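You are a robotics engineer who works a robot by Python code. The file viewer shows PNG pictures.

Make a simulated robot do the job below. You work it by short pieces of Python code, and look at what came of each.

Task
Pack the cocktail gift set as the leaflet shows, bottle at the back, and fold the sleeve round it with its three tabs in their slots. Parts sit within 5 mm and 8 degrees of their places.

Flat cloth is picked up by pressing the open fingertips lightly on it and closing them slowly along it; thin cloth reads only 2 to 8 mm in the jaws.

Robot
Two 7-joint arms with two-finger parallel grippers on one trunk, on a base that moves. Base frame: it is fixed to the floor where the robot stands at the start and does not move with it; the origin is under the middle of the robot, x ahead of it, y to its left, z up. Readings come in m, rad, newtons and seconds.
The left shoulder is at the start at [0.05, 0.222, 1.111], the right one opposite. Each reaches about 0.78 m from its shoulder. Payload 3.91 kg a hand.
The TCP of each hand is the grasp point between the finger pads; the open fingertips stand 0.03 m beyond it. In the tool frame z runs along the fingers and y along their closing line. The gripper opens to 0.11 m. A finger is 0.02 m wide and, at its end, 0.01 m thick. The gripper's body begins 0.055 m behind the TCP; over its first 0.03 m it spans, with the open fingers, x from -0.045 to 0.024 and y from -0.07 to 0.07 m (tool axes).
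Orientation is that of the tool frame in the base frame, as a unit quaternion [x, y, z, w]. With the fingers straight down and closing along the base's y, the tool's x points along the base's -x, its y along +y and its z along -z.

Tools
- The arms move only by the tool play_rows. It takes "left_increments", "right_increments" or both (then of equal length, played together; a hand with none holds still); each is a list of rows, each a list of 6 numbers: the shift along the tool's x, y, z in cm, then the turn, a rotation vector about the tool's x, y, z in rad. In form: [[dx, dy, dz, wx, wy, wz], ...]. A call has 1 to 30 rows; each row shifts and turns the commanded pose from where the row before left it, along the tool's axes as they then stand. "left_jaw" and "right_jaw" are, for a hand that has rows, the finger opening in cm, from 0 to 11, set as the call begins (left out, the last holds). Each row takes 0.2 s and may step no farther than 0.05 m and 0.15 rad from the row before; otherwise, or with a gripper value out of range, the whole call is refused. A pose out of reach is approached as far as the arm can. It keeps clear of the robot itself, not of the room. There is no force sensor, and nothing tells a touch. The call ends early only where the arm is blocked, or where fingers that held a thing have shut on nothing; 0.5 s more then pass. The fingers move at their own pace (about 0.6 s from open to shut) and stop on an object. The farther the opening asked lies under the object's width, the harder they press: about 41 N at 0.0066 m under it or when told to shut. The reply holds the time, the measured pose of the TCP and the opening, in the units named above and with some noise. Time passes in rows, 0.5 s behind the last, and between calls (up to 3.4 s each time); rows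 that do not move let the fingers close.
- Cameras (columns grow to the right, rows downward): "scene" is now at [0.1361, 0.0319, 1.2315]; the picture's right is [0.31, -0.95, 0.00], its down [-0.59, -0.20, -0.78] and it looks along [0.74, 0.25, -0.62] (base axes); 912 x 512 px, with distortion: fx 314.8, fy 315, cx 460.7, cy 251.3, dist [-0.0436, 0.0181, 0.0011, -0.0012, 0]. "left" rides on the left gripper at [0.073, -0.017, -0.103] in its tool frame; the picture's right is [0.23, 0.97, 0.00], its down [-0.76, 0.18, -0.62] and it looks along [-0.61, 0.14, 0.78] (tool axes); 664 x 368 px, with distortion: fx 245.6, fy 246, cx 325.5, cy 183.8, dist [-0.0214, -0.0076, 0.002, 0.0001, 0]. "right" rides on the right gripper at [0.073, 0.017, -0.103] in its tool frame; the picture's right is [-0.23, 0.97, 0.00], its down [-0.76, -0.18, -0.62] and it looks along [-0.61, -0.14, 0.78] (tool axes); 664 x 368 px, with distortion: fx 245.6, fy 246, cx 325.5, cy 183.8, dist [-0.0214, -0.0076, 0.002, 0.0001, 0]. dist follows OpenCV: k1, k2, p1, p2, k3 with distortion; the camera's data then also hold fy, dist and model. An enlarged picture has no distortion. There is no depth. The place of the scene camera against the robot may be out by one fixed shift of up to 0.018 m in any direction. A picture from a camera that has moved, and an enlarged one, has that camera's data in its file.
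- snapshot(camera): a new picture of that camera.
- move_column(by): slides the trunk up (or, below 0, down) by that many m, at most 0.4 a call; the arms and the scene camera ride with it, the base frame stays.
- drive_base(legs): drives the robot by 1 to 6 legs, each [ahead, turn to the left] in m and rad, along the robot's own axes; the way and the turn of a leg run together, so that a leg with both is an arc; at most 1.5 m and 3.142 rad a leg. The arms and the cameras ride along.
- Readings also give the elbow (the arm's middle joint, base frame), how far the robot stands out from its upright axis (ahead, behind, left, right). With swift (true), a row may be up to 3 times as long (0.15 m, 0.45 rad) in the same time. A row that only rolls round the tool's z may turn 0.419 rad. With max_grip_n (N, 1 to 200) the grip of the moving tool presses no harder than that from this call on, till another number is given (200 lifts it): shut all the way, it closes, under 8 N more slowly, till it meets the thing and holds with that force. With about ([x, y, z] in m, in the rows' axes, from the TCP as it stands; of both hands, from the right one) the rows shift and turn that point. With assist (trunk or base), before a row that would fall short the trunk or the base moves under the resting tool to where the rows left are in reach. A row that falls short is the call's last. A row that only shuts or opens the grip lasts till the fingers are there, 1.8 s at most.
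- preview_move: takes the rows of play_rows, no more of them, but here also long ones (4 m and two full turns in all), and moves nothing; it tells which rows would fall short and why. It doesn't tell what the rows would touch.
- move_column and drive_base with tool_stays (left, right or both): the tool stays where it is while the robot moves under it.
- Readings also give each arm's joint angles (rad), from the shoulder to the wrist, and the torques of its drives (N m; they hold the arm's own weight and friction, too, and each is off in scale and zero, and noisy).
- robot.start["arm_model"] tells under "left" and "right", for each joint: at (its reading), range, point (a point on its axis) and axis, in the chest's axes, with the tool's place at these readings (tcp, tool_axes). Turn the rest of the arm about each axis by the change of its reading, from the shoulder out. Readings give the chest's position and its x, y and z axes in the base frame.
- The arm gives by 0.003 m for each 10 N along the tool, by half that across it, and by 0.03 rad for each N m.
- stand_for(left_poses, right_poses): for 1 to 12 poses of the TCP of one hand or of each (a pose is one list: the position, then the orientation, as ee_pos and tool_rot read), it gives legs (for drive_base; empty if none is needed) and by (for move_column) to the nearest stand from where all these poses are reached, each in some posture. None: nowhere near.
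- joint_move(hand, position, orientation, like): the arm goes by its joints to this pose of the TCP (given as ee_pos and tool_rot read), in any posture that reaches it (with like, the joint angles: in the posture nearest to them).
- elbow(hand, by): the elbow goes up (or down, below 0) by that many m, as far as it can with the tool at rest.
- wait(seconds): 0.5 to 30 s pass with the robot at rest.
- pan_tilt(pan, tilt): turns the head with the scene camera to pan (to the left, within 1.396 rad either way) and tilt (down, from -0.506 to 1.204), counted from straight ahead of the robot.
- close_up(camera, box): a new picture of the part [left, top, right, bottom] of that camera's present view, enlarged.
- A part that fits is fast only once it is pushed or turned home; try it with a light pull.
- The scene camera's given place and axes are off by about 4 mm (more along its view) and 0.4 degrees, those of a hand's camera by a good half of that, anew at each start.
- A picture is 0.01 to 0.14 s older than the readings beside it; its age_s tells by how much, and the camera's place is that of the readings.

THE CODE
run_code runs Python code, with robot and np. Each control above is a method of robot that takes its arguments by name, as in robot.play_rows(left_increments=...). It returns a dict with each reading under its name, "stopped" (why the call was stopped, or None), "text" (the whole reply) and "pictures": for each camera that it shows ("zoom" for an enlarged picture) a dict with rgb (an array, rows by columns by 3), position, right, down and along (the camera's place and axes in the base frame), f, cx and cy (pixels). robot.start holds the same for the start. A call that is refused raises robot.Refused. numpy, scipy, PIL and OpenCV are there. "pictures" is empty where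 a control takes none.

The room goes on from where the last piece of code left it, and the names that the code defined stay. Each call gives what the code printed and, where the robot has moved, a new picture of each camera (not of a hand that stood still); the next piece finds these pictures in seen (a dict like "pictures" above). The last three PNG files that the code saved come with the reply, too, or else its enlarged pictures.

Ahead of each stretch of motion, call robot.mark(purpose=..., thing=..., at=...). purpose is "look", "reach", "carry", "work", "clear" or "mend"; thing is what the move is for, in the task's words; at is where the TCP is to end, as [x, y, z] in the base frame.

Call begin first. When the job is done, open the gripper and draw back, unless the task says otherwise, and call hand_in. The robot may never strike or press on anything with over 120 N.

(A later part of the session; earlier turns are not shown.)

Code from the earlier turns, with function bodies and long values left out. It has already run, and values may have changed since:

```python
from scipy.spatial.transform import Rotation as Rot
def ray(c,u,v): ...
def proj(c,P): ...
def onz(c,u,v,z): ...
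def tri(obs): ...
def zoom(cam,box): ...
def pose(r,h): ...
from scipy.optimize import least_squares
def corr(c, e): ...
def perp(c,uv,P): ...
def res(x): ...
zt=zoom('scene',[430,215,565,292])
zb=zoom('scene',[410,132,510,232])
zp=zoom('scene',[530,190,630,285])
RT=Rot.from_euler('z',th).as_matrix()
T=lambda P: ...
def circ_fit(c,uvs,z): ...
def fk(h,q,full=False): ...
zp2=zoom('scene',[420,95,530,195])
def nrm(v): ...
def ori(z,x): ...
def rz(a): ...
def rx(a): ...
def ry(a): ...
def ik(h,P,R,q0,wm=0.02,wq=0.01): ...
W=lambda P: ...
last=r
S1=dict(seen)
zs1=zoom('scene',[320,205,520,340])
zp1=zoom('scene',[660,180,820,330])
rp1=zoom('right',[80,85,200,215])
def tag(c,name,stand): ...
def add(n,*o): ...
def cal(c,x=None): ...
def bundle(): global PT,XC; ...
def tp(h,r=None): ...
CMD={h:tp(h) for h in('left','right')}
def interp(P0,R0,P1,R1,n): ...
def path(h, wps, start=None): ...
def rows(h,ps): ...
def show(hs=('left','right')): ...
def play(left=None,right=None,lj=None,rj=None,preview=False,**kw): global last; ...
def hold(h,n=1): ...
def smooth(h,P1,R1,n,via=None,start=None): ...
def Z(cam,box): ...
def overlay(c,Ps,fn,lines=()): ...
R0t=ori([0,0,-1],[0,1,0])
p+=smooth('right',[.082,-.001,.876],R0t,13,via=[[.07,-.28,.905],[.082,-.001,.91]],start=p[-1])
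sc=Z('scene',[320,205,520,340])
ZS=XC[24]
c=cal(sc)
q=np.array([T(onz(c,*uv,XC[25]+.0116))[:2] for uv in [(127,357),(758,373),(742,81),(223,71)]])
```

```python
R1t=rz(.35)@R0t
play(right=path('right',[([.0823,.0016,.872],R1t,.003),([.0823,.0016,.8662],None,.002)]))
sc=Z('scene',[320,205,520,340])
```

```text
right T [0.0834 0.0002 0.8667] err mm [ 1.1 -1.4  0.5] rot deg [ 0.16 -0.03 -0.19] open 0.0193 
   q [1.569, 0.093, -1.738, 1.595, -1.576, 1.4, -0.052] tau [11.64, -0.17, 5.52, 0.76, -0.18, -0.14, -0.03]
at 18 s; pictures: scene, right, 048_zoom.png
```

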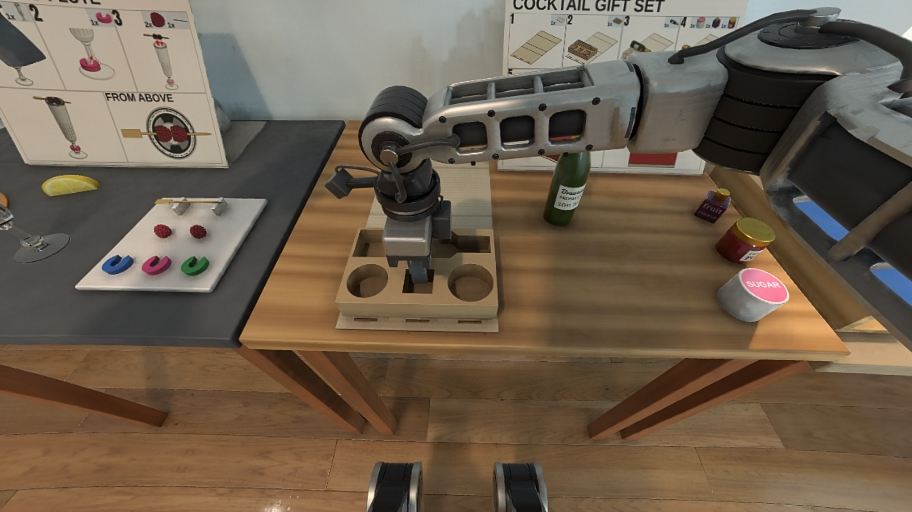

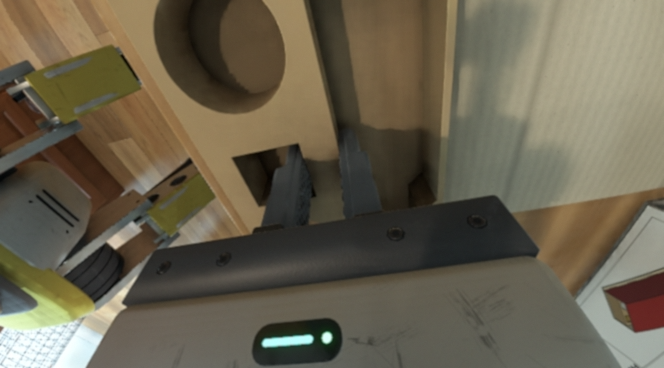

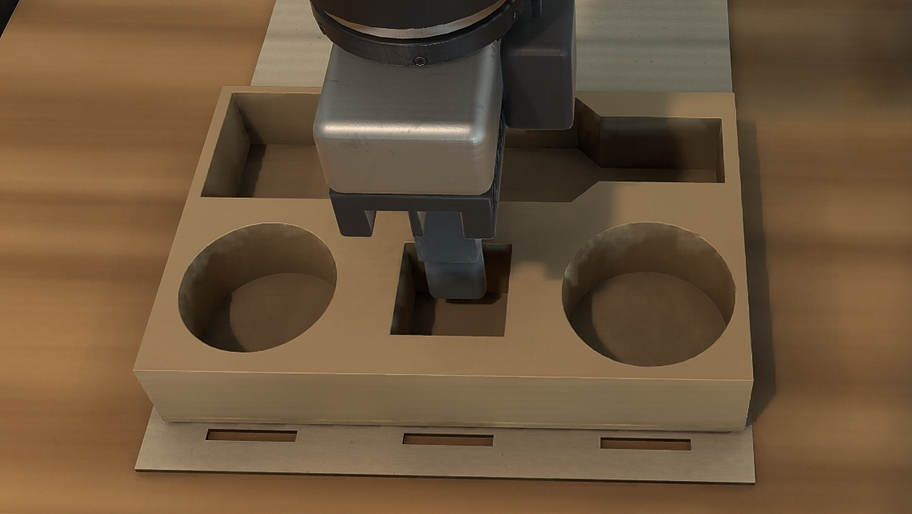

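```python
c=cal(sc)
q=np.array([T(onz(c,*uv,ZS+.035))[:2] for uv in [(133,370),(753,380),(735,93),(222,86)]]);print(q,q.mean(0))
print([T(onz(c,*uv,ZS))[:2] for uv in [(161,421),(747,431)]])
def mcirc(views,z0):
    def f(x):
        return np.concatenate([[np.linalg.norm(T(onz(cal(c),*uv,x[2]))[:2]-x[:2])-x[3] for uv in uvs] for c,uvs in views])
    c,uvs=views[0];m=np.mean([T(onz(cal(c),*uv,z0)) for uv in uvs],0)
    s=least_squares(f,np.r_[m,.025]);return s.x,np.std(s.fun).round(4)
print('sugar',mcirc([(zp,[(352,310),(375,283),(420,274),(480,289),(523,338),(505,367),(455,375),(390,357)]),(zp1,[(448,335),(462,312),(495,307),(560,327),(623,398),(608,424),(565,429),(490,395)]),(rp1,[(209,80),(222,61),(245,58),(290,78),(317,122),(305,141),(280,145),(230,121)])],.87))
print('jar',mcirc([(zp,[(410,150),(430,129),(470,124),(520,139),(546,170),(530,190),(490,193),(440,181)]),(zp1,[(441,152),(452,137),(480,134),(540,154),(577,196),(565,214),(530,216),(470,190)]),(rp1,[(267,232),(275,219),(295,217),(330,230),(349,258),(342,271),(320,275),(283,260)])],.875))
bb=Z('scene',[520,100,630,235]);bb2=Z('scene',[535,175,605,232])
print('bottle0',circ_fit(cal(zt),[(101,35),(112,57),(140,71),(175,76),(210,71),(238,55),(246,35)],ZS-.001))
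pp=Z('scene',[685,182,795,270])
```

```text
[[ 0.0184  0.1028]
 [ 0.0188 -0.104 ]
 [ 0.15   -0.1039]
 [ 0.1499  0.1034]] [ 0.0843 -0.0004]
[array([0.0181, 0.1037]), array([ 0.0185, -0.105 ])]
sugar (array([ 0.0495, -0.4537,  0.8676,  0.0285]), np.float64(0.0004))
jar (array([ 0.146 , -0.4954,  0.874 ,  0.0254]), np.float64(0.0005))
bottle0 (array([ 0.2186, -0.2223]), np.float64(0.0259), 0.0002)
at 18 s; pictures: 050_zoom.png, 051_zoom.png, 052_zoom.png
```

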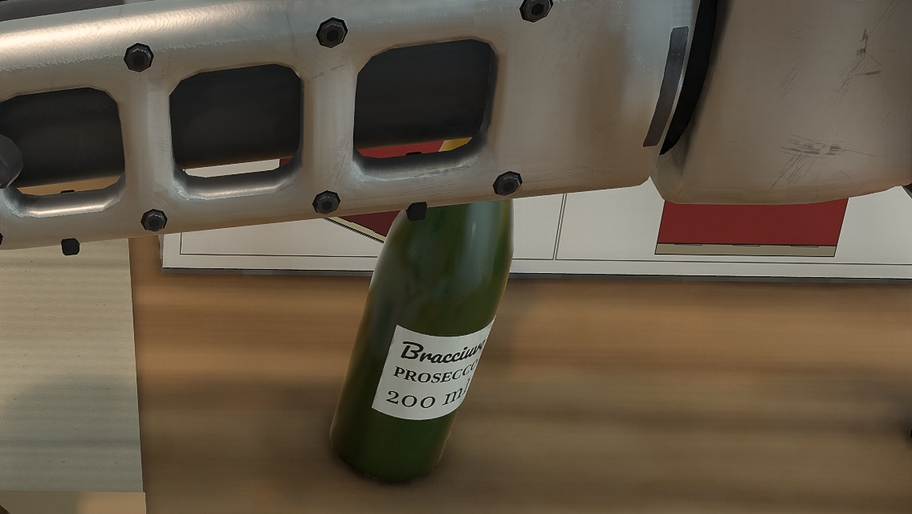

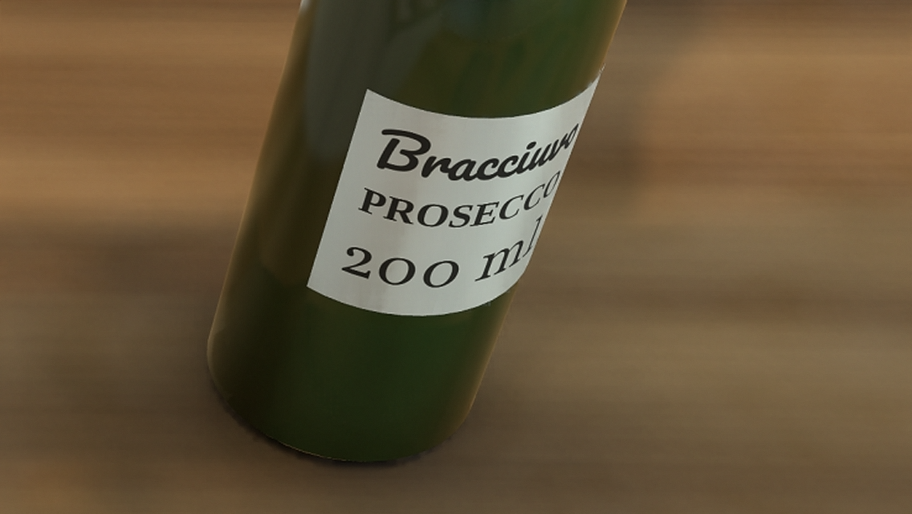

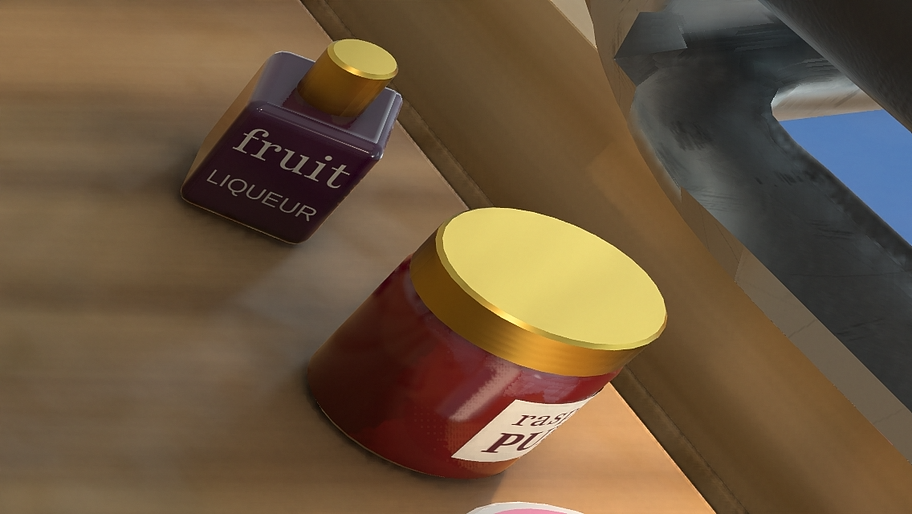

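```python
ZT=ZS-.003
def oncyl(c,uv,C,r):
    o,d=ray(cal(c),*uv);o=T(o);d=d@RT;e=o[:2]-C;a=d[:2]@d[:2];b=e@d[:2];t=(-b-np.sqrt(max(0,b*b-a*(e@e-r*r))))/a;P=o+d*t
    return round(float(np.degrees(np.arctan2(-(P[1]-C[1]),-(P[0]-C[0])))),1),round(float(P[2]),4)
Cb=circ_fit(cal(bb2),[(208,365),(222,400),(260,435),(310,457),(360,463),(410,457),(450,433)],ZT+.002);print(Cb);Cb=Cb[0]
print('bottle label',[oncyl(bb2,uv,Cb,.026) for uv in [(366,89),(307,287),(360,200),(560,183),(465,217)]],[oncyl(zb,uv,np.array([.2186,-.2223]),.026) for uv in [(387,313),(396,362),(480,356)]])
print('jar label',[oncyl(zp,uv,np.array([.146,-.4954]),.026) for uv in [(464,237),(467,268),(512,265)]],[oncyl(zp2,uv,np.array([.146,-.4954]),.026) for uv in [(484,239),(494,270),(532,262)]])
print('sugar txt',[T(onz(cal(zp),*uv,.8676)) for uv in [(375,327),(501,328)]])
c=cal(pp);print('liq',[T(onz(c,*uv,ZT+.001)) for uv in [(186,201),(292,243)]])
for h in(.038,.04,.042):
    q=np.array([T(onz(c,*uv,ZT+h))[:2] for uv in [(250,105),(382,152),(404,92),(276,48)]]);print(h,q.ravel(),q.mean(0))
print('cap',T(PT['liqcap']))
def chest(r=None):
    r=last if r is None else r;return np.array(r['chest position']),np.array(r['chest axes']).T
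def ikT(h,P,R,q0,**k):
    cp_,A=chest();return ik(h,A.T@(W(P)-cp_),A.T@RT@R,np.array(q0,float),**k)
def elb(h,q):
    cp_,A=chest();return T(A@fk(h,q,True)[2][3]+cp_)
sl=np.radians(15);Rb0=ori([0,-np.cos(sl),-np.sin(sl)],[0,0,1]);Rbp=rz(12)@Rb0;Rbl=rx(90)@Rb0
Pg=np.r_[Cb,ZT+.078]-Rbp[:,2]*.025
for q in ([1.5,.5,1.7,1.6,1.5,1.4,0],[1.,.5,1.,1.6,2.,.5,0],[1.5,.5,1.7,1.6,-1.5,-.4,3]):
    for n,P,R in [('pre',Pg-Rbp[:,2]*.12+[0,0,.04],Rbp),('pick',Pg,Rbp),('mid',[.17,-.1,1.0],rx(45)@Rb0),('place',[.12,.015,.888],Rbl),('sq',[.275,.118,.85],ori([0,0,-1],[0,1,0]))]:
        q,e1,e2,m=ikT('left',P,R,q);print(n,q.round(2),round(e1,4),round(e2,3),round(m,2),elb('left',q))
    print()
```

```text
(array([ 0.2184, -0.2211]), np.float64(0.025), 0.0001)
bottle label [(-43.5, 0.9073), (-43.2, 0.8627), (-33.1, 0.8855), (64.8, 0.8811), (7.0, 0.8855)] [(-43.1, 0.9058), (-33.8, 0.8837), (57.0, 0.8825)]
jar label [(-18.0, 0.8537), (-8.4, 0.8396), (37.9, 0.8373)] [(-18.9, 0.8535), (-8.1, 0.839), (36.5, 0.8362)]
sugar txt [array([ 0.0471, -0.4312,  0.8676]), array([ 0.0467, -0.4746,  0.8676])]
liq [array([ 0.2267, -0.47  ,  0.8224]), array([ 0.2089, -0.4935,  0.8224])]
0.038 [ 0.2284 -0.468   0.2086 -0.4957  0.235  -0.516   0.2547 -0.4884] [ 0.2317 -0.492 ]
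0.04 [ 0.226  -0.4657  0.2064 -0.4932  0.2326 -0.5134  0.2522 -0.486 ] [ 0.2293 -0.4896]
0.042 [ 0.2236 -0.4633  0.2041 -0.4907  0.2302 -0.5108  0.2497 -0.4835] [ 0.2269 -0.4871]
cap [ 0.2307 -0.4922  0.8747]
pre [ 1.86 -0.4   2.57  1.67  2.03  2.01  3.  ] 0.1242 0.636 0.0 [0.0159 0.0633 1.1697]
pick [ 0.9  -0.4   2.57  0.03  2.79  1.06  3.  ] 0.101 0.902 0.0 [-0.0482  0.0621  0.9217]
mid [ 2.12 -0.4   2.57  1.77  1.73  1.68  3.  ] 0.1672 0.789 0.0 [-0.0101  0.0628  1.2394]
place [ 2.14 -0.4   2.57  2.    1.65  1.09  3.  ] 0.15 0.748 0.0 [-0.0127  0.0628  1.244 ]
sq [ 1.82 -0.4   2.51  0.95  0.82  1.09  1.31] 0.0 0.0 0.0 [0.0182 0.0642 1.1603]

pre [ 1.1   0.59 -1.19  1.67 -1.15  0.56 -0.82] 0.0001 0.0 0.84 [-0.0286  0.3196  0.9968]
pick [ 1.03  0.2  -1.26  1.28 -1.19  0.47 -0.99] 0.0 0.0 0.6 [-0.0017  0.2102  0.9619]
mid [ 1.66  0.32 -1.5   1.46 -1.27  1.2  -0.48] 0.0 0.0 0.72 [0.0283 0.2447 1.1337]
place [ 1.76  0.26 -1.92  1.64 -1.47  1.51 -0.25] 0.0 0.0 0.49 [0.0298 0.2268 1.156 ]
sq [ 1.98  0.3  -2.57  1.66 -1.84  0.6  -3.  ] 0.0446 0.519 0.0 [0.0109 0.2479 1.2065]

pre [ 0.24  0.04  2.57  2.51 -2.86 -2.01  3.  ] 0.5354 0.91 0.0 [-0.2033  0.189   0.8155]
pick [ 1.07  0.15  2.57  2.51 -2.28 -2.01  3.  ] 0.5489 1.709 0.0 [-0.01    0.2244  0.953 ]
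mid [ 1.46  0.51  2.57  2.51 -1.88 -2.01  3.  ] 0.4172 1.998 0.0 [-0.0099  0.324   1.0626]
place [ 2.97  2.57  2.57  2.51 -0.02 -1.46  2.28] 0.1599 0.757 0.0 [-0.2887  0.3166  0.8531]
sq [ 2.97  2.57  2.57  2.28 -0.27 -1.13 -0.71] 0.2202 0.895 0.0 [-0.2887  0.3166  0.8531]
at 18 s; pictures: none, as the robot has not moved
```

```python
robot.mark(purpose='clear',thing='tray',at=list(W([.0823,.0016,.92])))
play(right=hold('right'),rj=3.4)
play(right=path('right',[([.0823,.0016,.915],None,.017)]))
FWD=ori([0,0,-1],[1,0,0])
robot.mark(purpose='reach',thing='liqueur',at=list(W([.231,-.492,.88])))
p=smooth('right',[.231,-.492,.925],rz(-36)@FWD,24,via=[[.04,-.02,.98],[-.02,-.48,.97]])
play(right=p,preview=True)
print([ (P.round(2),(P+R@[.09,0,-.1]).round(2)) for P,R in p[8:18]])
q0=np.array(last['left_joint angles']);q1=np.array([1.1,.59,-1.19,1.67,-1.15,.56,-.82]);cp_,A=chest()
for s in np.linspace(0,1,11):
    P,R=fk('left',q0+(q1-q0)*s);print(T(A@P+cp_),(RT.T@A@R)[:,2],elb('left',q0+(q1-q0)*s))
```

```text
right T [0.0834 0.0002 0.8666] err mm [ 1.1 -1.4  0.4] rot deg [ 0.16 -0.03 -0.19] open 0.0339 
   q [1.569, 0.094, -1.738, 1.595, -1.578, 1.4, -0.052] tau [11.91, -0.78, 5.49, 0.13, 0.0, -0.07, -0.08]
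right T [0.0819 0.0009 0.9165] err mm [-0.4 -0.7  1.5] rot deg [ 0.16 -0.03 -0.19] open 0.0339 
   q [1.649, 0.103, -1.665, 1.614, -1.497, 1.478, -0.051] tau [11.51, -0.72, 5.34, -0.07, -0.01, -0.01, -0.14]
every row is in reach
[(array([ 0.05, -0.14,  0.96]), array([ 0.11, -0.08,  1.06])), (array([ 0.04, -0.18,  0.96]), array([ 0.11, -0.12,  1.06])), (array([ 0.04, -0.21,  0.96]), array([ 0.12, -0.16,  1.06])), (array([ 0.05, -0.25,  0.96]), array([ 0.13, -0.21,  1.06])), (array([ 0.05, -0.29,  0.96]), array([ 0.14, -0.25,  1.06])), (array([ 0.06, -0.32,  0.96]), array([ 0.15, -0.3 ,  1.06])), (array([ 0.07, -0.36,  0.96]), array([ 0.16, -0.34,  1.06])), (array([ 0.08, -0.39,  0.95]), array([ 0.17, -0.38,  1.05])), (array([ 0.1 , -0.41,  0.95]), array([ 0.19, -0.42,  1.05])), (array([ 0.11, -0.44,  0.95]), array([ 0.2 , -0.45,  1.05]))]
[0.0699 0.3305 1.1443] [ 0.0014  0.0002 -1.    ] [-0.2062  0.3993  1.2842]
[0.1017 0.4227 1.1216] [ 0.2762  0.1434 -0.9503] [-0.2325  0.4269  1.2472]
[0.1266 0.4982 1.0979] [ 0.4783  0.2978 -0.8262] [-0.2483  0.4469  1.2029]
[0.1545 0.5426 1.0741] [ 0.6371  0.4046 -0.656 ] [-0.2518  0.4589  1.155 ]
[0.1926 0.5459 1.0536] [ 0.7824  0.4204 -0.4596] [-0.2427  0.4623  1.1072]
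[0.2393 0.5027 1.0408] [ 0.9143  0.3155 -0.2542] [-0.2217  0.4572  1.0635]
[0.2828 0.4135 1.0369] [ 0.9947  0.0816 -0.0633] [-0.1904  0.4436  1.0273]
[0.3059 0.2877 1.0385] [ 0.965  -0.2512  0.0761] [-0.1519  0.4222  1.0015]
[0.295  0.1452 1.0362] [ 0.7883 -0.6048  0.1134] [-0.1094  0.3936  0.9877]
[0.2501 0.0128 1.0186] [ 0.4953 -0.8688  0.0038] [-0.0668  0.3588  0.9865]
[ 0.1894 -0.085   0.9803] [ 0.1982 -0.9467 -0.2542] [-0.0278  0.3189  0.9974]
at 20 s; pictures: scene, right
```

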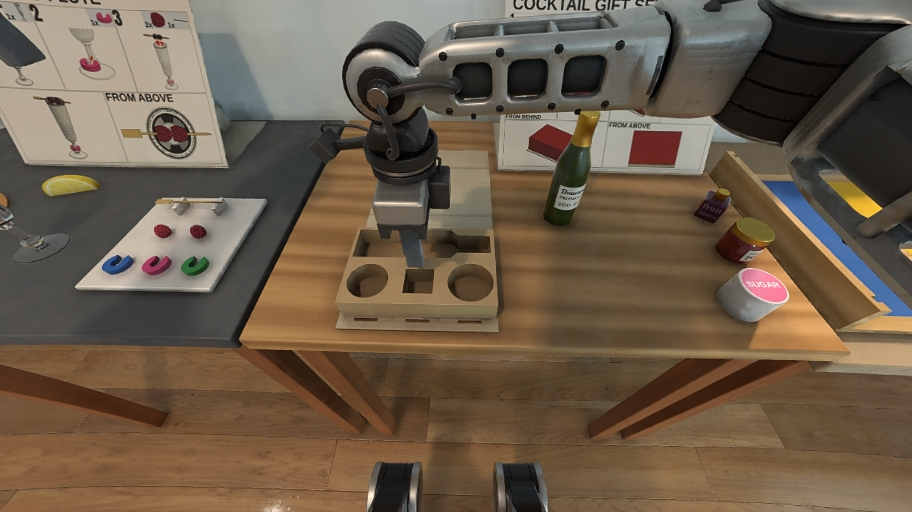

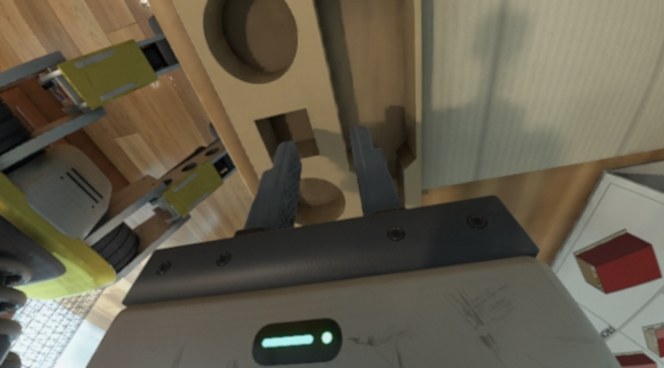

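```python
rtray=Z('right',[170,0,470,200]);Rtray_read=last
play(right=p,rj=5.5)
c=cal(S1['scene']);print('flute',T(onz(c,45,247,ZT)))
cl=cal(S1['left']);print(T(onz(cl,467,128,ZT)),[T(onz(cl,538,198,z)) for z in(1.0,1.03,1.05)])
for Pe in ([.16,.03,1.10],[.17,-.03,1.06],[.15,-.03,1.14]):
    q1,e1,e2,m=ikT('left',Pe,Rbp,[1.1,.59,-1.19,1.67,-1.15,.56,-.82]);print(Pe,q1,e1)
    print(np.array([T(A@fk('left',q0+(q1-q0)*s)[0]+cp_) for s in np.linspace(0,1,11)]).T.round(2))
stray=Z('scene',[320,205,520,340]);bb=Z('scene',[520,100,630,235])
```

```text
right T [ 0.2287 -0.4938  0.9258] err mm [-2.3 -1.8  0.8] rot deg [ 0.    0.   -0.33] open 0.0551 
   q [1.677, 0.962, -1.749, 1.073, -1.473, 1.522, 0.757] tau [12.14, -1.38, 4.44, -0.01, -0.14, -0.18, -0.02]
flute [0.136  0.6327 0.8214]
[0.1268 0.6203 0.8214] [array([0.1367, 0.6472, 1.    ]), array([0.1194, 0.6062, 1.03  ]), array([0.1079, 0.5789, 1.05  ])]
[0.16, 0.03, 1.1] [ 1.2209  0.9274 -0.9899  1.8534 -0.9359  0.7997 -0.7378] 2.6654799052705398e-06
[[0.07 0.11 0.14 0.16 0.19 0.22 0.24 0.25 0.23 0.2  0.16]
 [0.33 0.41 0.47 0.51 0.51 0.48 0.41 0.31 0.2  0.1  0.03]
 [1.14 1.14 1.14 1.15 1.16 1.18 1.19 1.19 1.18 1.15 1.1 ]]
[0.17, -0.03, 1.06] [ 1.2042  0.7759 -1.1014  1.8272 -1.0885  0.6651 -0.6882] 2.0769698006553057e-06
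[[ 0.07  0.1   0.13  0.16  0.19  0.23  0.26  0.27  0.26  0.22  0.17]
 [ 0.33  0.41  0.48  0.52  0.52  0.48  0.4   0.29  0.16  0.05 -0.03]
 [ 1.14  1.13  1.12  1.12  1.12  1.12  1.13  1.14  1.13  1.1   1.06]]
[0.15, -0.03, 1.14] [ 1.3949  0.7956 -1.0815  1.8806 -1.0892  0.7198 -0.4704] 3.4318084644533465e-06
[[ 0.07  0.1   0.13  0.16  0.19  0.23  0.25  0.25  0.23  0.19  0.15]
 [ 0.33  0.41  0.48  0.52  0.51  0.47  0.38  0.27  0.15  0.04 -0.03]
 [ 1.14  1.14  1.14  1.15  1.16  1.18  1.2   1.22  1.21  1.19  1.14]]
at 25 s; pictures: scene, right, 057_zoom.png, 059_zoom.png, 060_zoom.png
```

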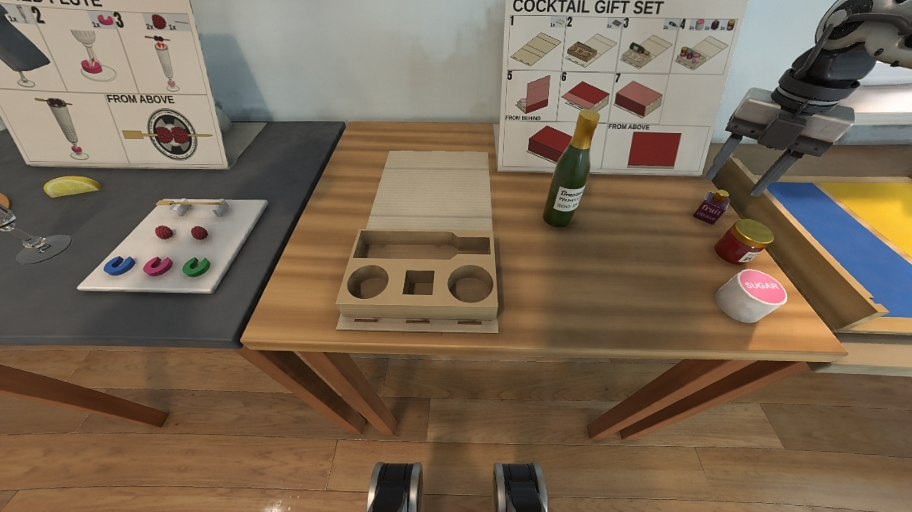

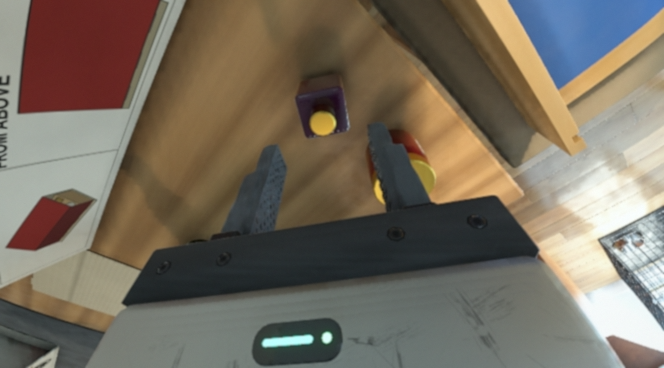

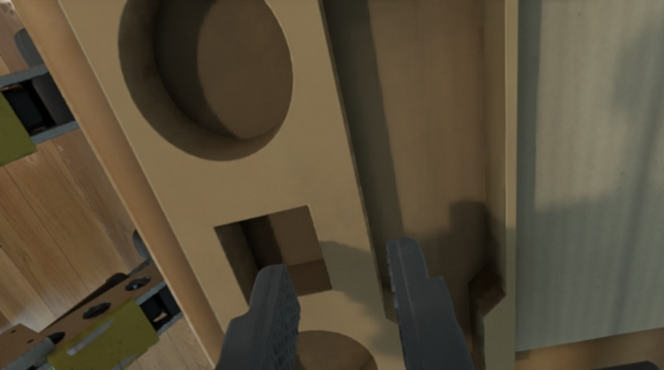

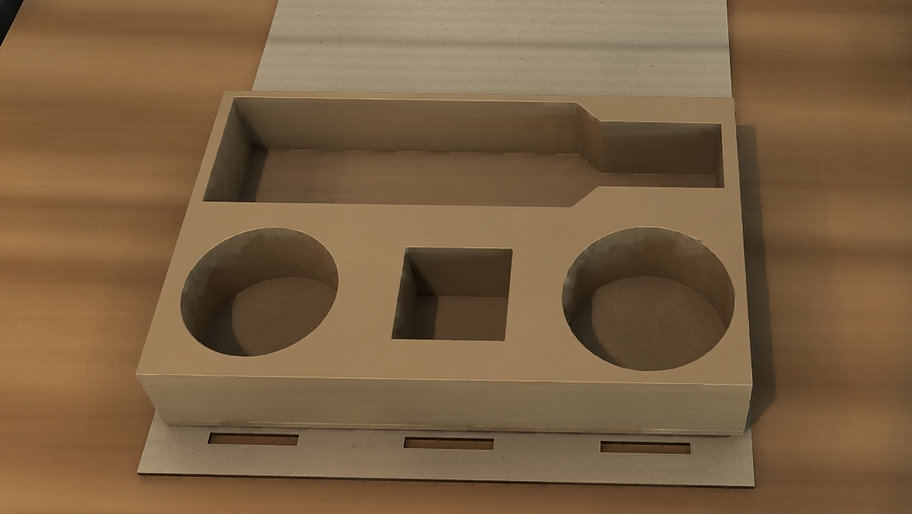

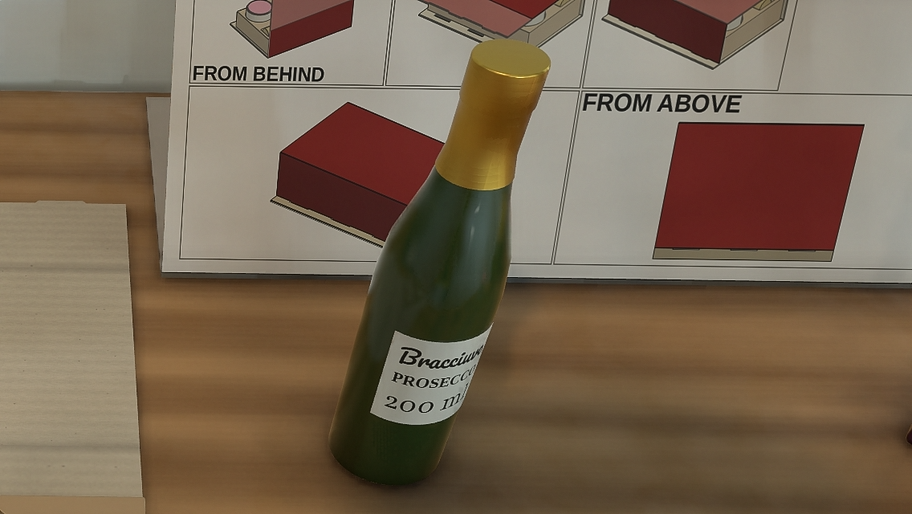

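```python
def jmove(h,P,R,like):
    global last
    last=robot.joint_move(hand=h,position=[float(v) for v in W(P)],orientation=[float(v) for v in Rot.from_matrix(RT@R).as_quat()],like=[float(v) for v in like])
    CMD[h]=(np.array(P,float),R);print(last['stopped'],[l for l in last['text'].split('\n') if l.split(':')[0] not in last]);show([h])
rliq=Z('right',[250,60,410,150])
print('top',mcirc([(zb,[(394,52),(427,40),(461,52),(427,64)]),(bb,[(472,56),(507,39),(551,62),(514,80)])],1.01))
robot.mark(purpose='reach',thing='bottle',at=list(W(Pg)))
jmove('left',[.16,.02,1.09],Rbp,[1.2209,0.9274,-0.9899,1.8534,-0.9359,0.7997,-0.7378])
```

```text
top (array([ 0.22  , -0.2228,  1.0094,  0.0138]), np.float64(0.0006))
None []
left T [0.1602 0.02   1.0882] err mm [ 0.2 -0.  -1.8] rot deg [-0.12 -0.12  0.14] open 0.1099 
   q [1.332, 0.949, -1.182, 1.862, -0.836, 0.696, -0.826] tau [8.88, 0.86, 5.71, 1.01, 0.5, -0.48, 0.08]
at 30 s; pictures: scene, left, 062_zoom.png
```

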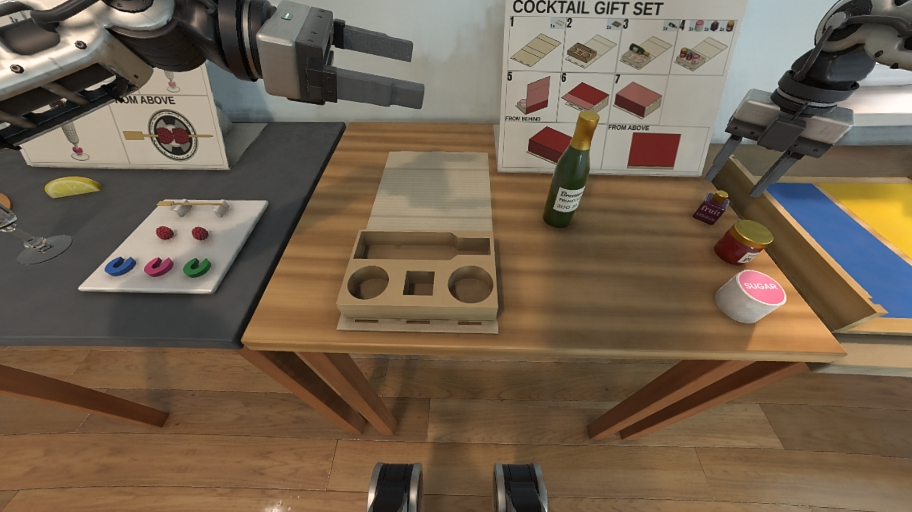

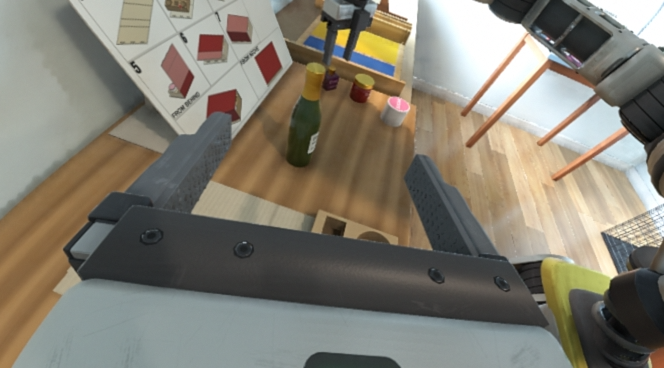

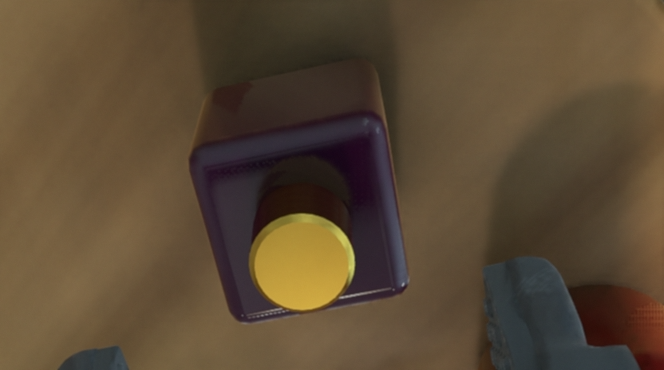

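```python
Cb=np.array([.219,-.222]);Pg=np.r_[Cb,ZT+.078]-Rbp[:,2]*.025
p=smooth('left',Pg-Rbp[:,2]*.04,None,11,via=[Pg-Rbp[:,2]*.13+[0,0,.01]])
play(left=p,lj=8)
lb=Z('left',[170,0,490,230]);print(T(last['left_elbow']))
def ring(C,r,z,n=48): return [[C[0]+r*np.cos(a),C[1]+r*np.sin(a),z] for a in np.linspace(0,2*np.pi,n)]
overlay(lb,[],'a.png',[ring(Cb,.0255,ZT+h) for h in (.002,.04,.085)])
```

```text
left T [ 0.2061 -0.1616  0.9165] err mm [ 0.1 -1.   0.2] rot deg [-0.12 -0.12  0.14] open 0.0797 
   q [1.103, 0.346, -1.37, 1.405, -1.016, 0.414, -1.047] tau [10.02, -1.12, 5.29, 2.85, 0.27, -0.35, 0.1]
[0.002  0.251  0.9868]
at 32 s; pictures: scene, left, a.png
```

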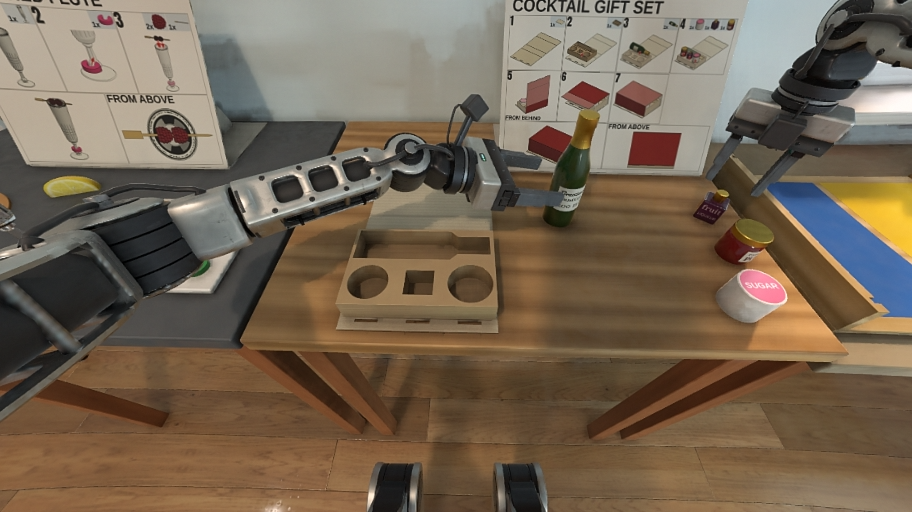

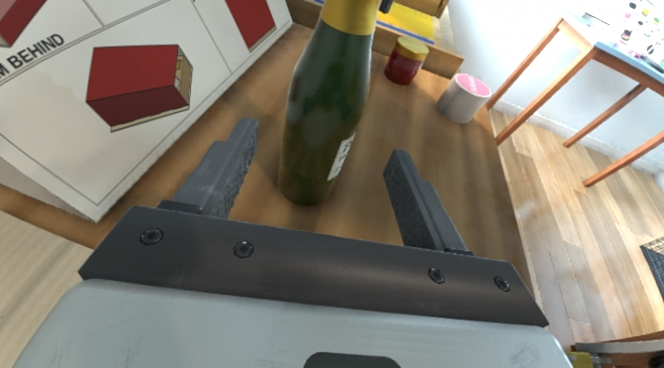

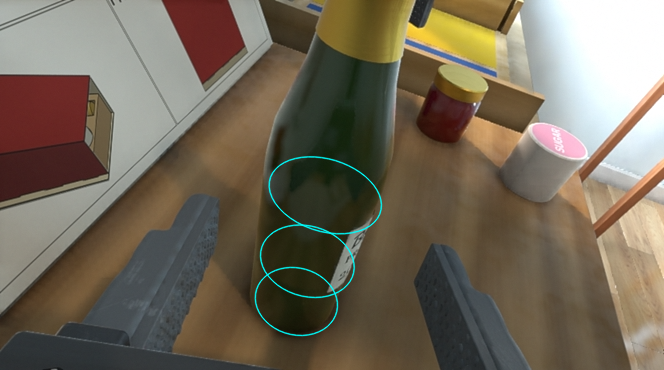

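```python
Pg2=Pg+[.001,0,0]
play(left=path('left',[(Pg2-Rbp[:,2]*.01,None,.015),(Pg2,None,.005)]))
play(left=hold('left'),lj=0,max_grip_n=35)
sg=Z('scene',[520,165,610,232]);lg=Z('left',[170,0,490,230]);Lg=last
P,R=tp('left');print('axis in tool',R.T@(np.r_[Cb,ZT+.078]-P))
```

```text
left T [ 0.2141 -0.2003  0.9072] err mm [-0.9 -2.   1.3] rot deg [-0.12 -0.12  0.14] open 0.0797 
   q [1.093, 0.211, -1.365, 1.265, -1.025, 0.414, -1.079] tau [10.76, -2.18, 5.28, 3.35, 0.25, -0.36, 0.08]
left T [ 0.2145 -0.2002  0.9076] err mm [-0.5 -1.9  1.7] rot deg [-0.07 -0.17  0.06] open 0.0501 
   q [1.094, 0.211, -1.367, 1.267, -1.026, 0.408, -1.075] tau [10.23, -1.69, 4.66, 4.15, 0.35, -0.1, 0.12]
axis in tool [-0.0022  0.0001  0.0236]
at 35 s; pictures: scene, left, 070_zoom.png, 071_zoom.png
```

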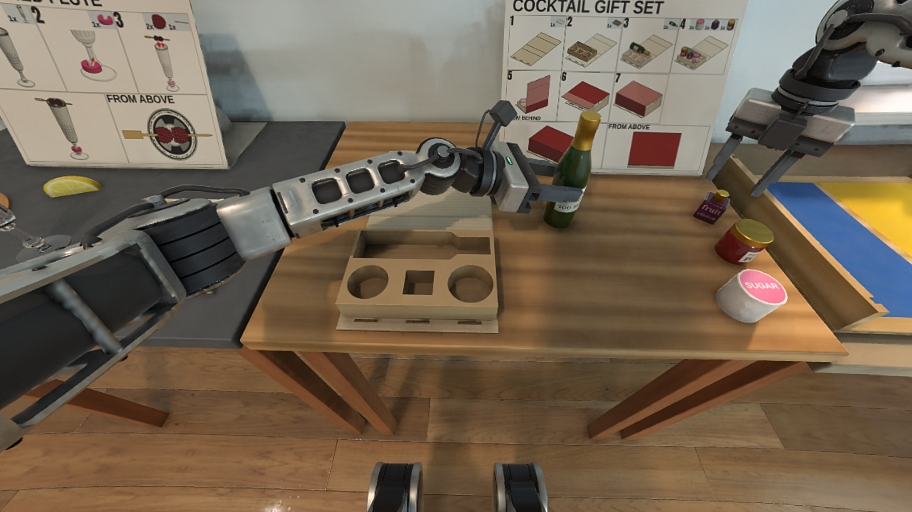

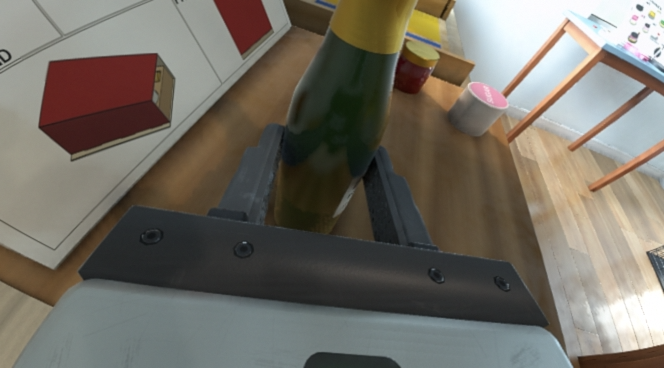

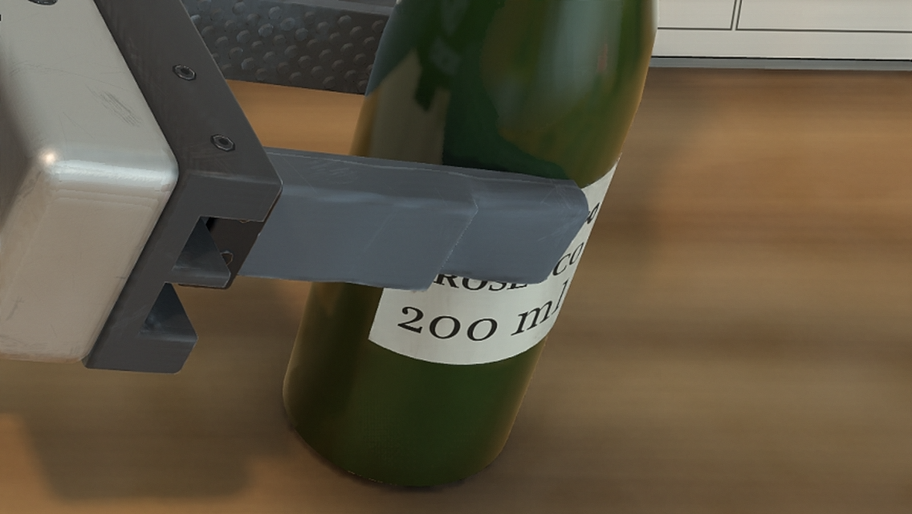

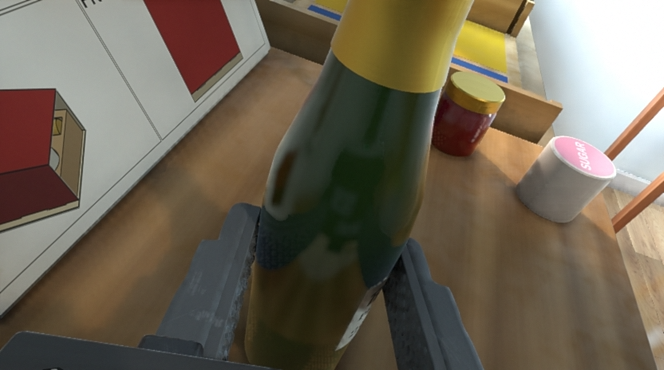

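```python
ZTT=ZS+.035;c=cal(stray)
tr=np.array([T(onz(c,*uv,ZTT))[:2] for uv in [(234,97),(202,201),(572,207),(578,102),(721,124),(724,188)]]);print(tr)
sq=np.array([T(onz(c,*uv,ZTT))[:2] for uv in [(405,247),(513,249),(506,341),(391,338.5)]]);print(sq,sq.mean(0))
print('hand cam sq',[T(onz(cal(rtray),*uv,ZTT))[:2] for uv in [(308,204.5),(332,289),(214,226.5),(323,0),(386,319)]])
PJ=circ_fit(c,[(180,305),(205,255),(275,227),(322,243),(339,280),(312,332),(245,356),(197,341)],ZTT);PS=circ_fit(c,[(562,297),(587,247),(645,226),(708,248),(734,298),(711,350),(650,371),(587,349)],ZTT);print(PJ,PS)
P,R=tp('left');Bbase=R.T@(np.r_[Cb,ZT]-P);Bax=R.T@np.array([0,0,1.]);LB=.188
uc=tr[:4,0].mean();vc=(tr[:2,1].mean()+tr[4:,1].mean())/2;print(uc,vc)
Ph=np.array([uc,vc,ZTT+.036])-Rbl@(Bbase+Bax*LB/2);print(Ph)
robot.mark(purpose='carry',thing='bottle',at=list(W(Ph-[0,0,.028])))
p=path('left',[(CMD['left'][0]+[0,0,.024],None,.008)])
p+=smooth('left',Ph,Rbl,22,via=[p[-1][0]+[0,0,.06],Ph+[0,0,.07]],start=p[-1])
print(np.array([P+R@Bbase for P,R in p]).T.round(3))
play(left=p,preview=True)
play(left=p)
sh=Z('scene',[330,180,520,320]);lh=Z('left',[170,0,490,230])
```

```text
[[ 0.1465  0.0986]
 [ 0.0928  0.0985]
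 [ 0.0927 -0.0407]
 [ 0.1465 -0.0408]
 [ 0.1356 -0.0979]
 [ 0.103  -0.0978]]
[[ 0.073   0.0194]
 [ 0.0729 -0.0201]
 [ 0.0339 -0.0206]
 [ 0.0341  0.019 ]] [ 0.0535 -0.0006]
hand cam sq [array([0.0725, 0.0202]), array([ 0.0724, -0.018 ]), array([0.0343, 0.0201]), array([0.0936, 0.0782]), array([ 0.0924, -0.0389])]
(array([0.0535, 0.0682]), np.float64(0.0276), 0.0002) (array([ 0.0536, -0.0692]), np.float64(0.0305), 0.0002)
0.11962603884372817 0.00034130111661064
[0.1197 0.0081 0.9177]
[[ 0.219  0.219  0.219  0.219  0.217  0.215  0.212  0.208  0.203  0.197  0.19   0.182  0.174  0.166  0.157  0.149  0.142  0.136  0.13   0.126  0.123  0.121
   0.12   0.119  0.119]
 [-0.22  -0.22  -0.22  -0.216 -0.21  -0.202 -0.191 -0.178 -0.161 -0.142 -0.121 -0.098 -0.074 -0.05  -0.026 -0.003  0.019  0.038  0.054  0.067  0.078  0.085
   0.09   0.093  0.094]
 [ 0.828  0.836  0.844  0.847  0.852  0.857  0.862  0.867  0.873  0.878  0.883  0.888  0.892  0.896  0.899  0.902  0.903  0.904  0.904  0.904  0.903  0.901
   0.899  0.897  0.896]]
every row is in reach
left T [0.1203 0.0091 0.9174] err mm [ 0.6  0.9 -0.3] rot deg [-0.11 -0.01  0.15] open 0.0496 
   q [1.995, 0.161, -2.122, 1.641, -1.225, 1.353, -0.302] tau [10.48, 0.94, 4.75, -2.62, -0.23, 0.42, 0.01]
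at 40 s; pictures: scene, left, 075_zoom.png, 076_zoom.png
```

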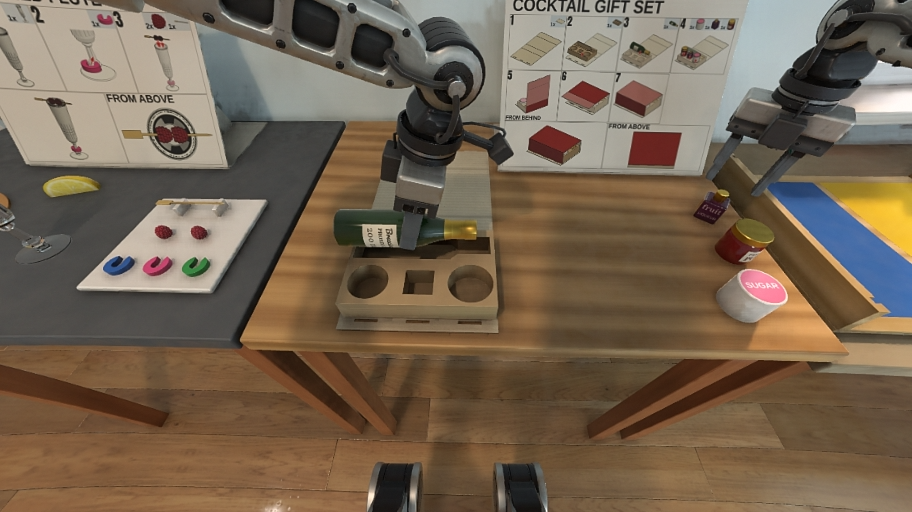

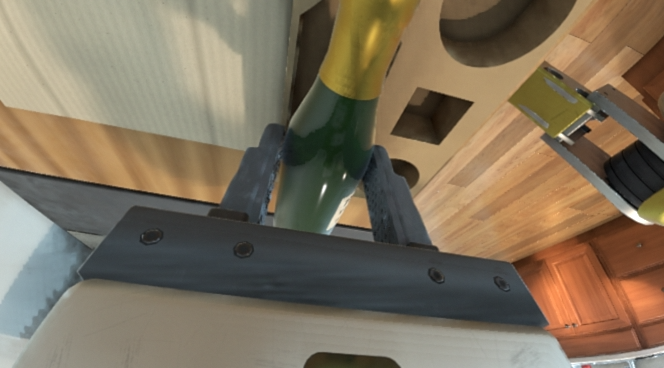

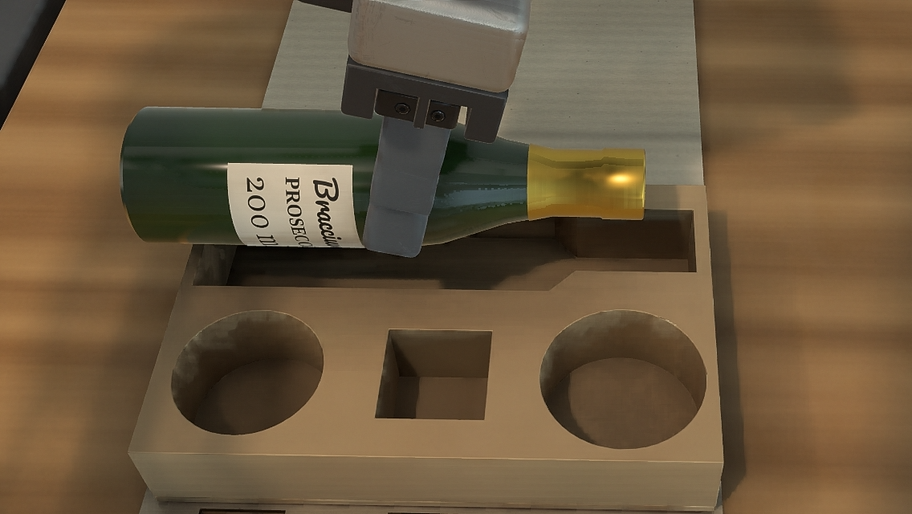

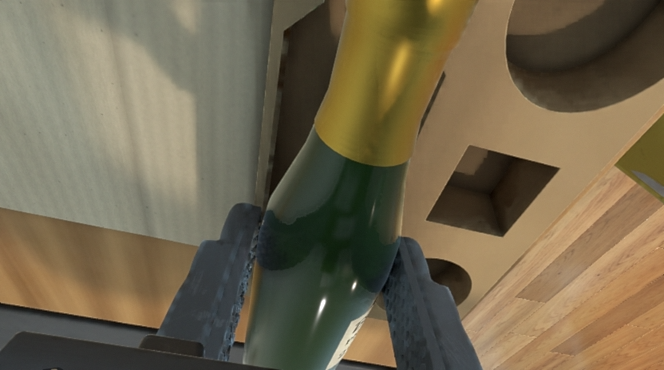

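```python
P,R=tp('left');b0=P+R@Bbase;ax=R@Bax;print(b0,b0+ax*LB)
def ringax(C,ax,r):
    e1=nrm(np.cross(ax,[0,0,1]));e2=np.cross(ax,e1);return [C+r*(np.cos(a)*e1+np.sin(a)*e2) for a in np.linspace(0,2*np.pi,40)]
sq3=[np.r_[p,ZTT] for p in sq];tr3=[np.r_[p,ZTT] for p in tr]
overlay(sh,sq3+tr3,'a.png',[ringax(b0,ax,.025),ringax(b0+ax*LB,ax,.0135)])
overlay(lh,sq3+tr3,'b.png',[[tr3[0],tr3[3]]])
print([T(onz(cal(lh),*uv,ZTT))[:2] for uv in [(425,220),(468,145),(561,167),(502,236),(283,32)]])
```

```text
[0.1198 0.0952 0.8952] [ 0.1208 -0.0928  0.8952]
[array([0.0735, 0.0177]), array([ 0.0736, -0.0204]), array([ 0.0349, -0.0211]), array([0.0355, 0.017 ]), array([ 0.1464, -0.0402])]
at 40 s; pictures: a.png, b.png
```

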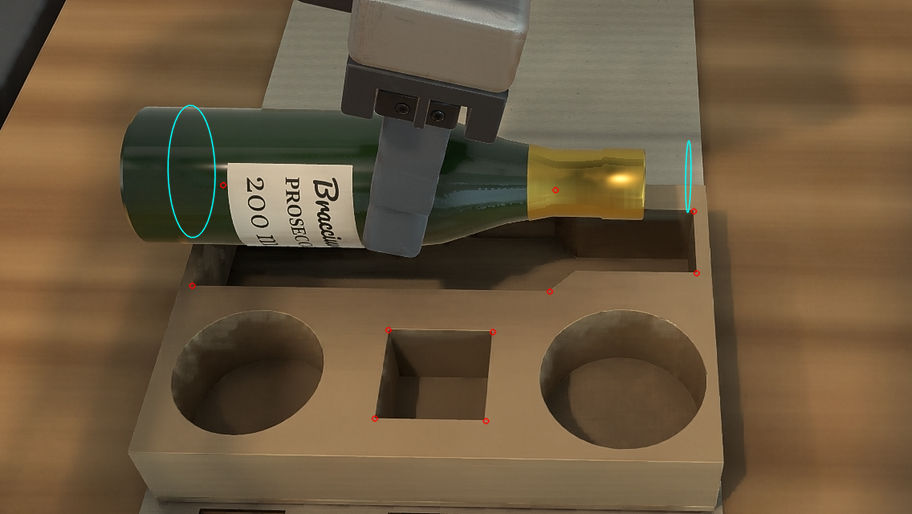

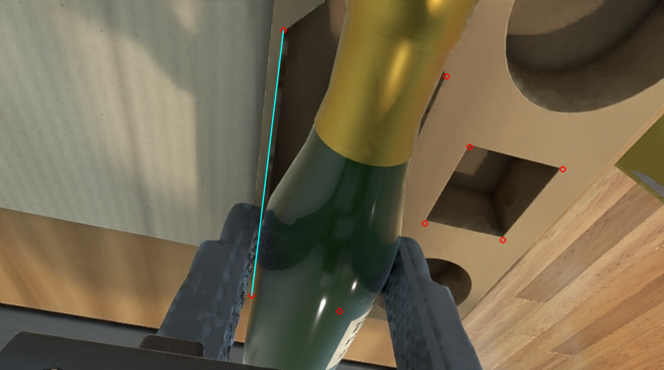

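```python
def Tray_(c,uv):
    o,d=ray(cal(c),*uv);return T(o),d@RT
def ringres(c,uvs,C,ax,r):
    o_=[]
    for uv in uvs:
        o,d=Tray_(c,uv);X=o+d*((C-o)@ax)/(d@ax);o_.append(np.linalg.norm(X-C)-r)
    return o_
def silres(c,uvs,C,ax,r):
    o_=[]
    for uv in uvs:
        o,d=Tray_(c,uv);o_.append(abs((C-o)@nrm(np.cross(d,ax)))-r)
    return o_
Pq,Rq=tp('left',Lg)
s=least_squares(lambda x:ringres(lg,[(330,49),(360,79),(400,93),(443,88)],np.r_[Cb,ZT+x[0]],np.array([0,0,1.]),x[1])+ringres(bb,[(436,170),(455,185),(485,191),(513,182)],np.r_[Cb,ZT+x[0]],np.array([0,0,1.]),x[1]),[.144,.0145]);print(s.x,s.fun);hf,rf=s.x
def fb(x):
    b=x[:3];a=nrm([x[3],-1,x[4]])
    r=silres(sh,[(150,107),(340,111),(150,241),(350,247)],b,a,.0253)+silres(sh,[(620,149),(620,219)],b,a,.0135)
    r+=ringres(lh,[(314,123),(340,154),(380,167),(408,161)],b+a*hf,a,rf)
    pr=lambda C,r:np.array([proj(cal(sh),W(X)) for X in ringax(C,a,r)])
    r+=[(pr(b+a*LB,.013)[:,0].max()-646)/2650,(pr(b,.023)[:,0].min()-120)/2650,(pr(b+a*hf,rf)[:,0].min()-527)/2650]
    return np.array(r)
s=least_squares(fb,np.r_[b0+[0,.017,0],0,0]);print(s.x,s.fun*1000)
bN=s.x[:3];aN=nrm([s.x[3],-1,s.x[4]]);print(bN+aN*LB/2,bN+aN*LB)
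```

```text
[0.1462 0.0146] [-0.0011 -0.0001  0.0005  0.0009 -0.0001 -0.0002 -0.0001  0.0003]
[ 0.1173  0.1125  0.8956  0.0033 -0.0124] [ 0.07    0.0018 -0.1639  0.5485 -0.2897 -0.3387  0.1273  0.0069  0.2205 -0.2177 -0.9725  0.019   0.7241]
[0.1176 0.0185 0.8944] [ 0.1179 -0.0755  0.8933]
at 40 s; pictures: none, as the robot has not moved
```

```python
P,R=tp('left');w=last['left_opening']/2
def fingerlines(h,r=None):
    r=last if r is None else r;P,R=tp(h,r);w=r[h+'_opening']/2;L=[]
    for sy in(1,-1):
        L.append([P+R@[x,sy*y,.03] for x,y in[(.01,w),(.01,w+.01),(-.01,w+.01),(-.01,w),(.01,w)]])
        L.append([P+R@[x,sy*w,z] for x,z in[(.01,-.03),(.01,.03),(-.01,.03),(-.01,-.03)]])
    return L
sf=Z('scene',[385,222,435,255]);overlay(sf,[],'a.png',fingerlines('left'))
overlay(sg,[],'b.png',fingerlines('left',Lg));overlay(lh,[],'c.png',fingerlines('left'))
```

```text
at 40 s; pictures: a.png, b.png, c.png
```

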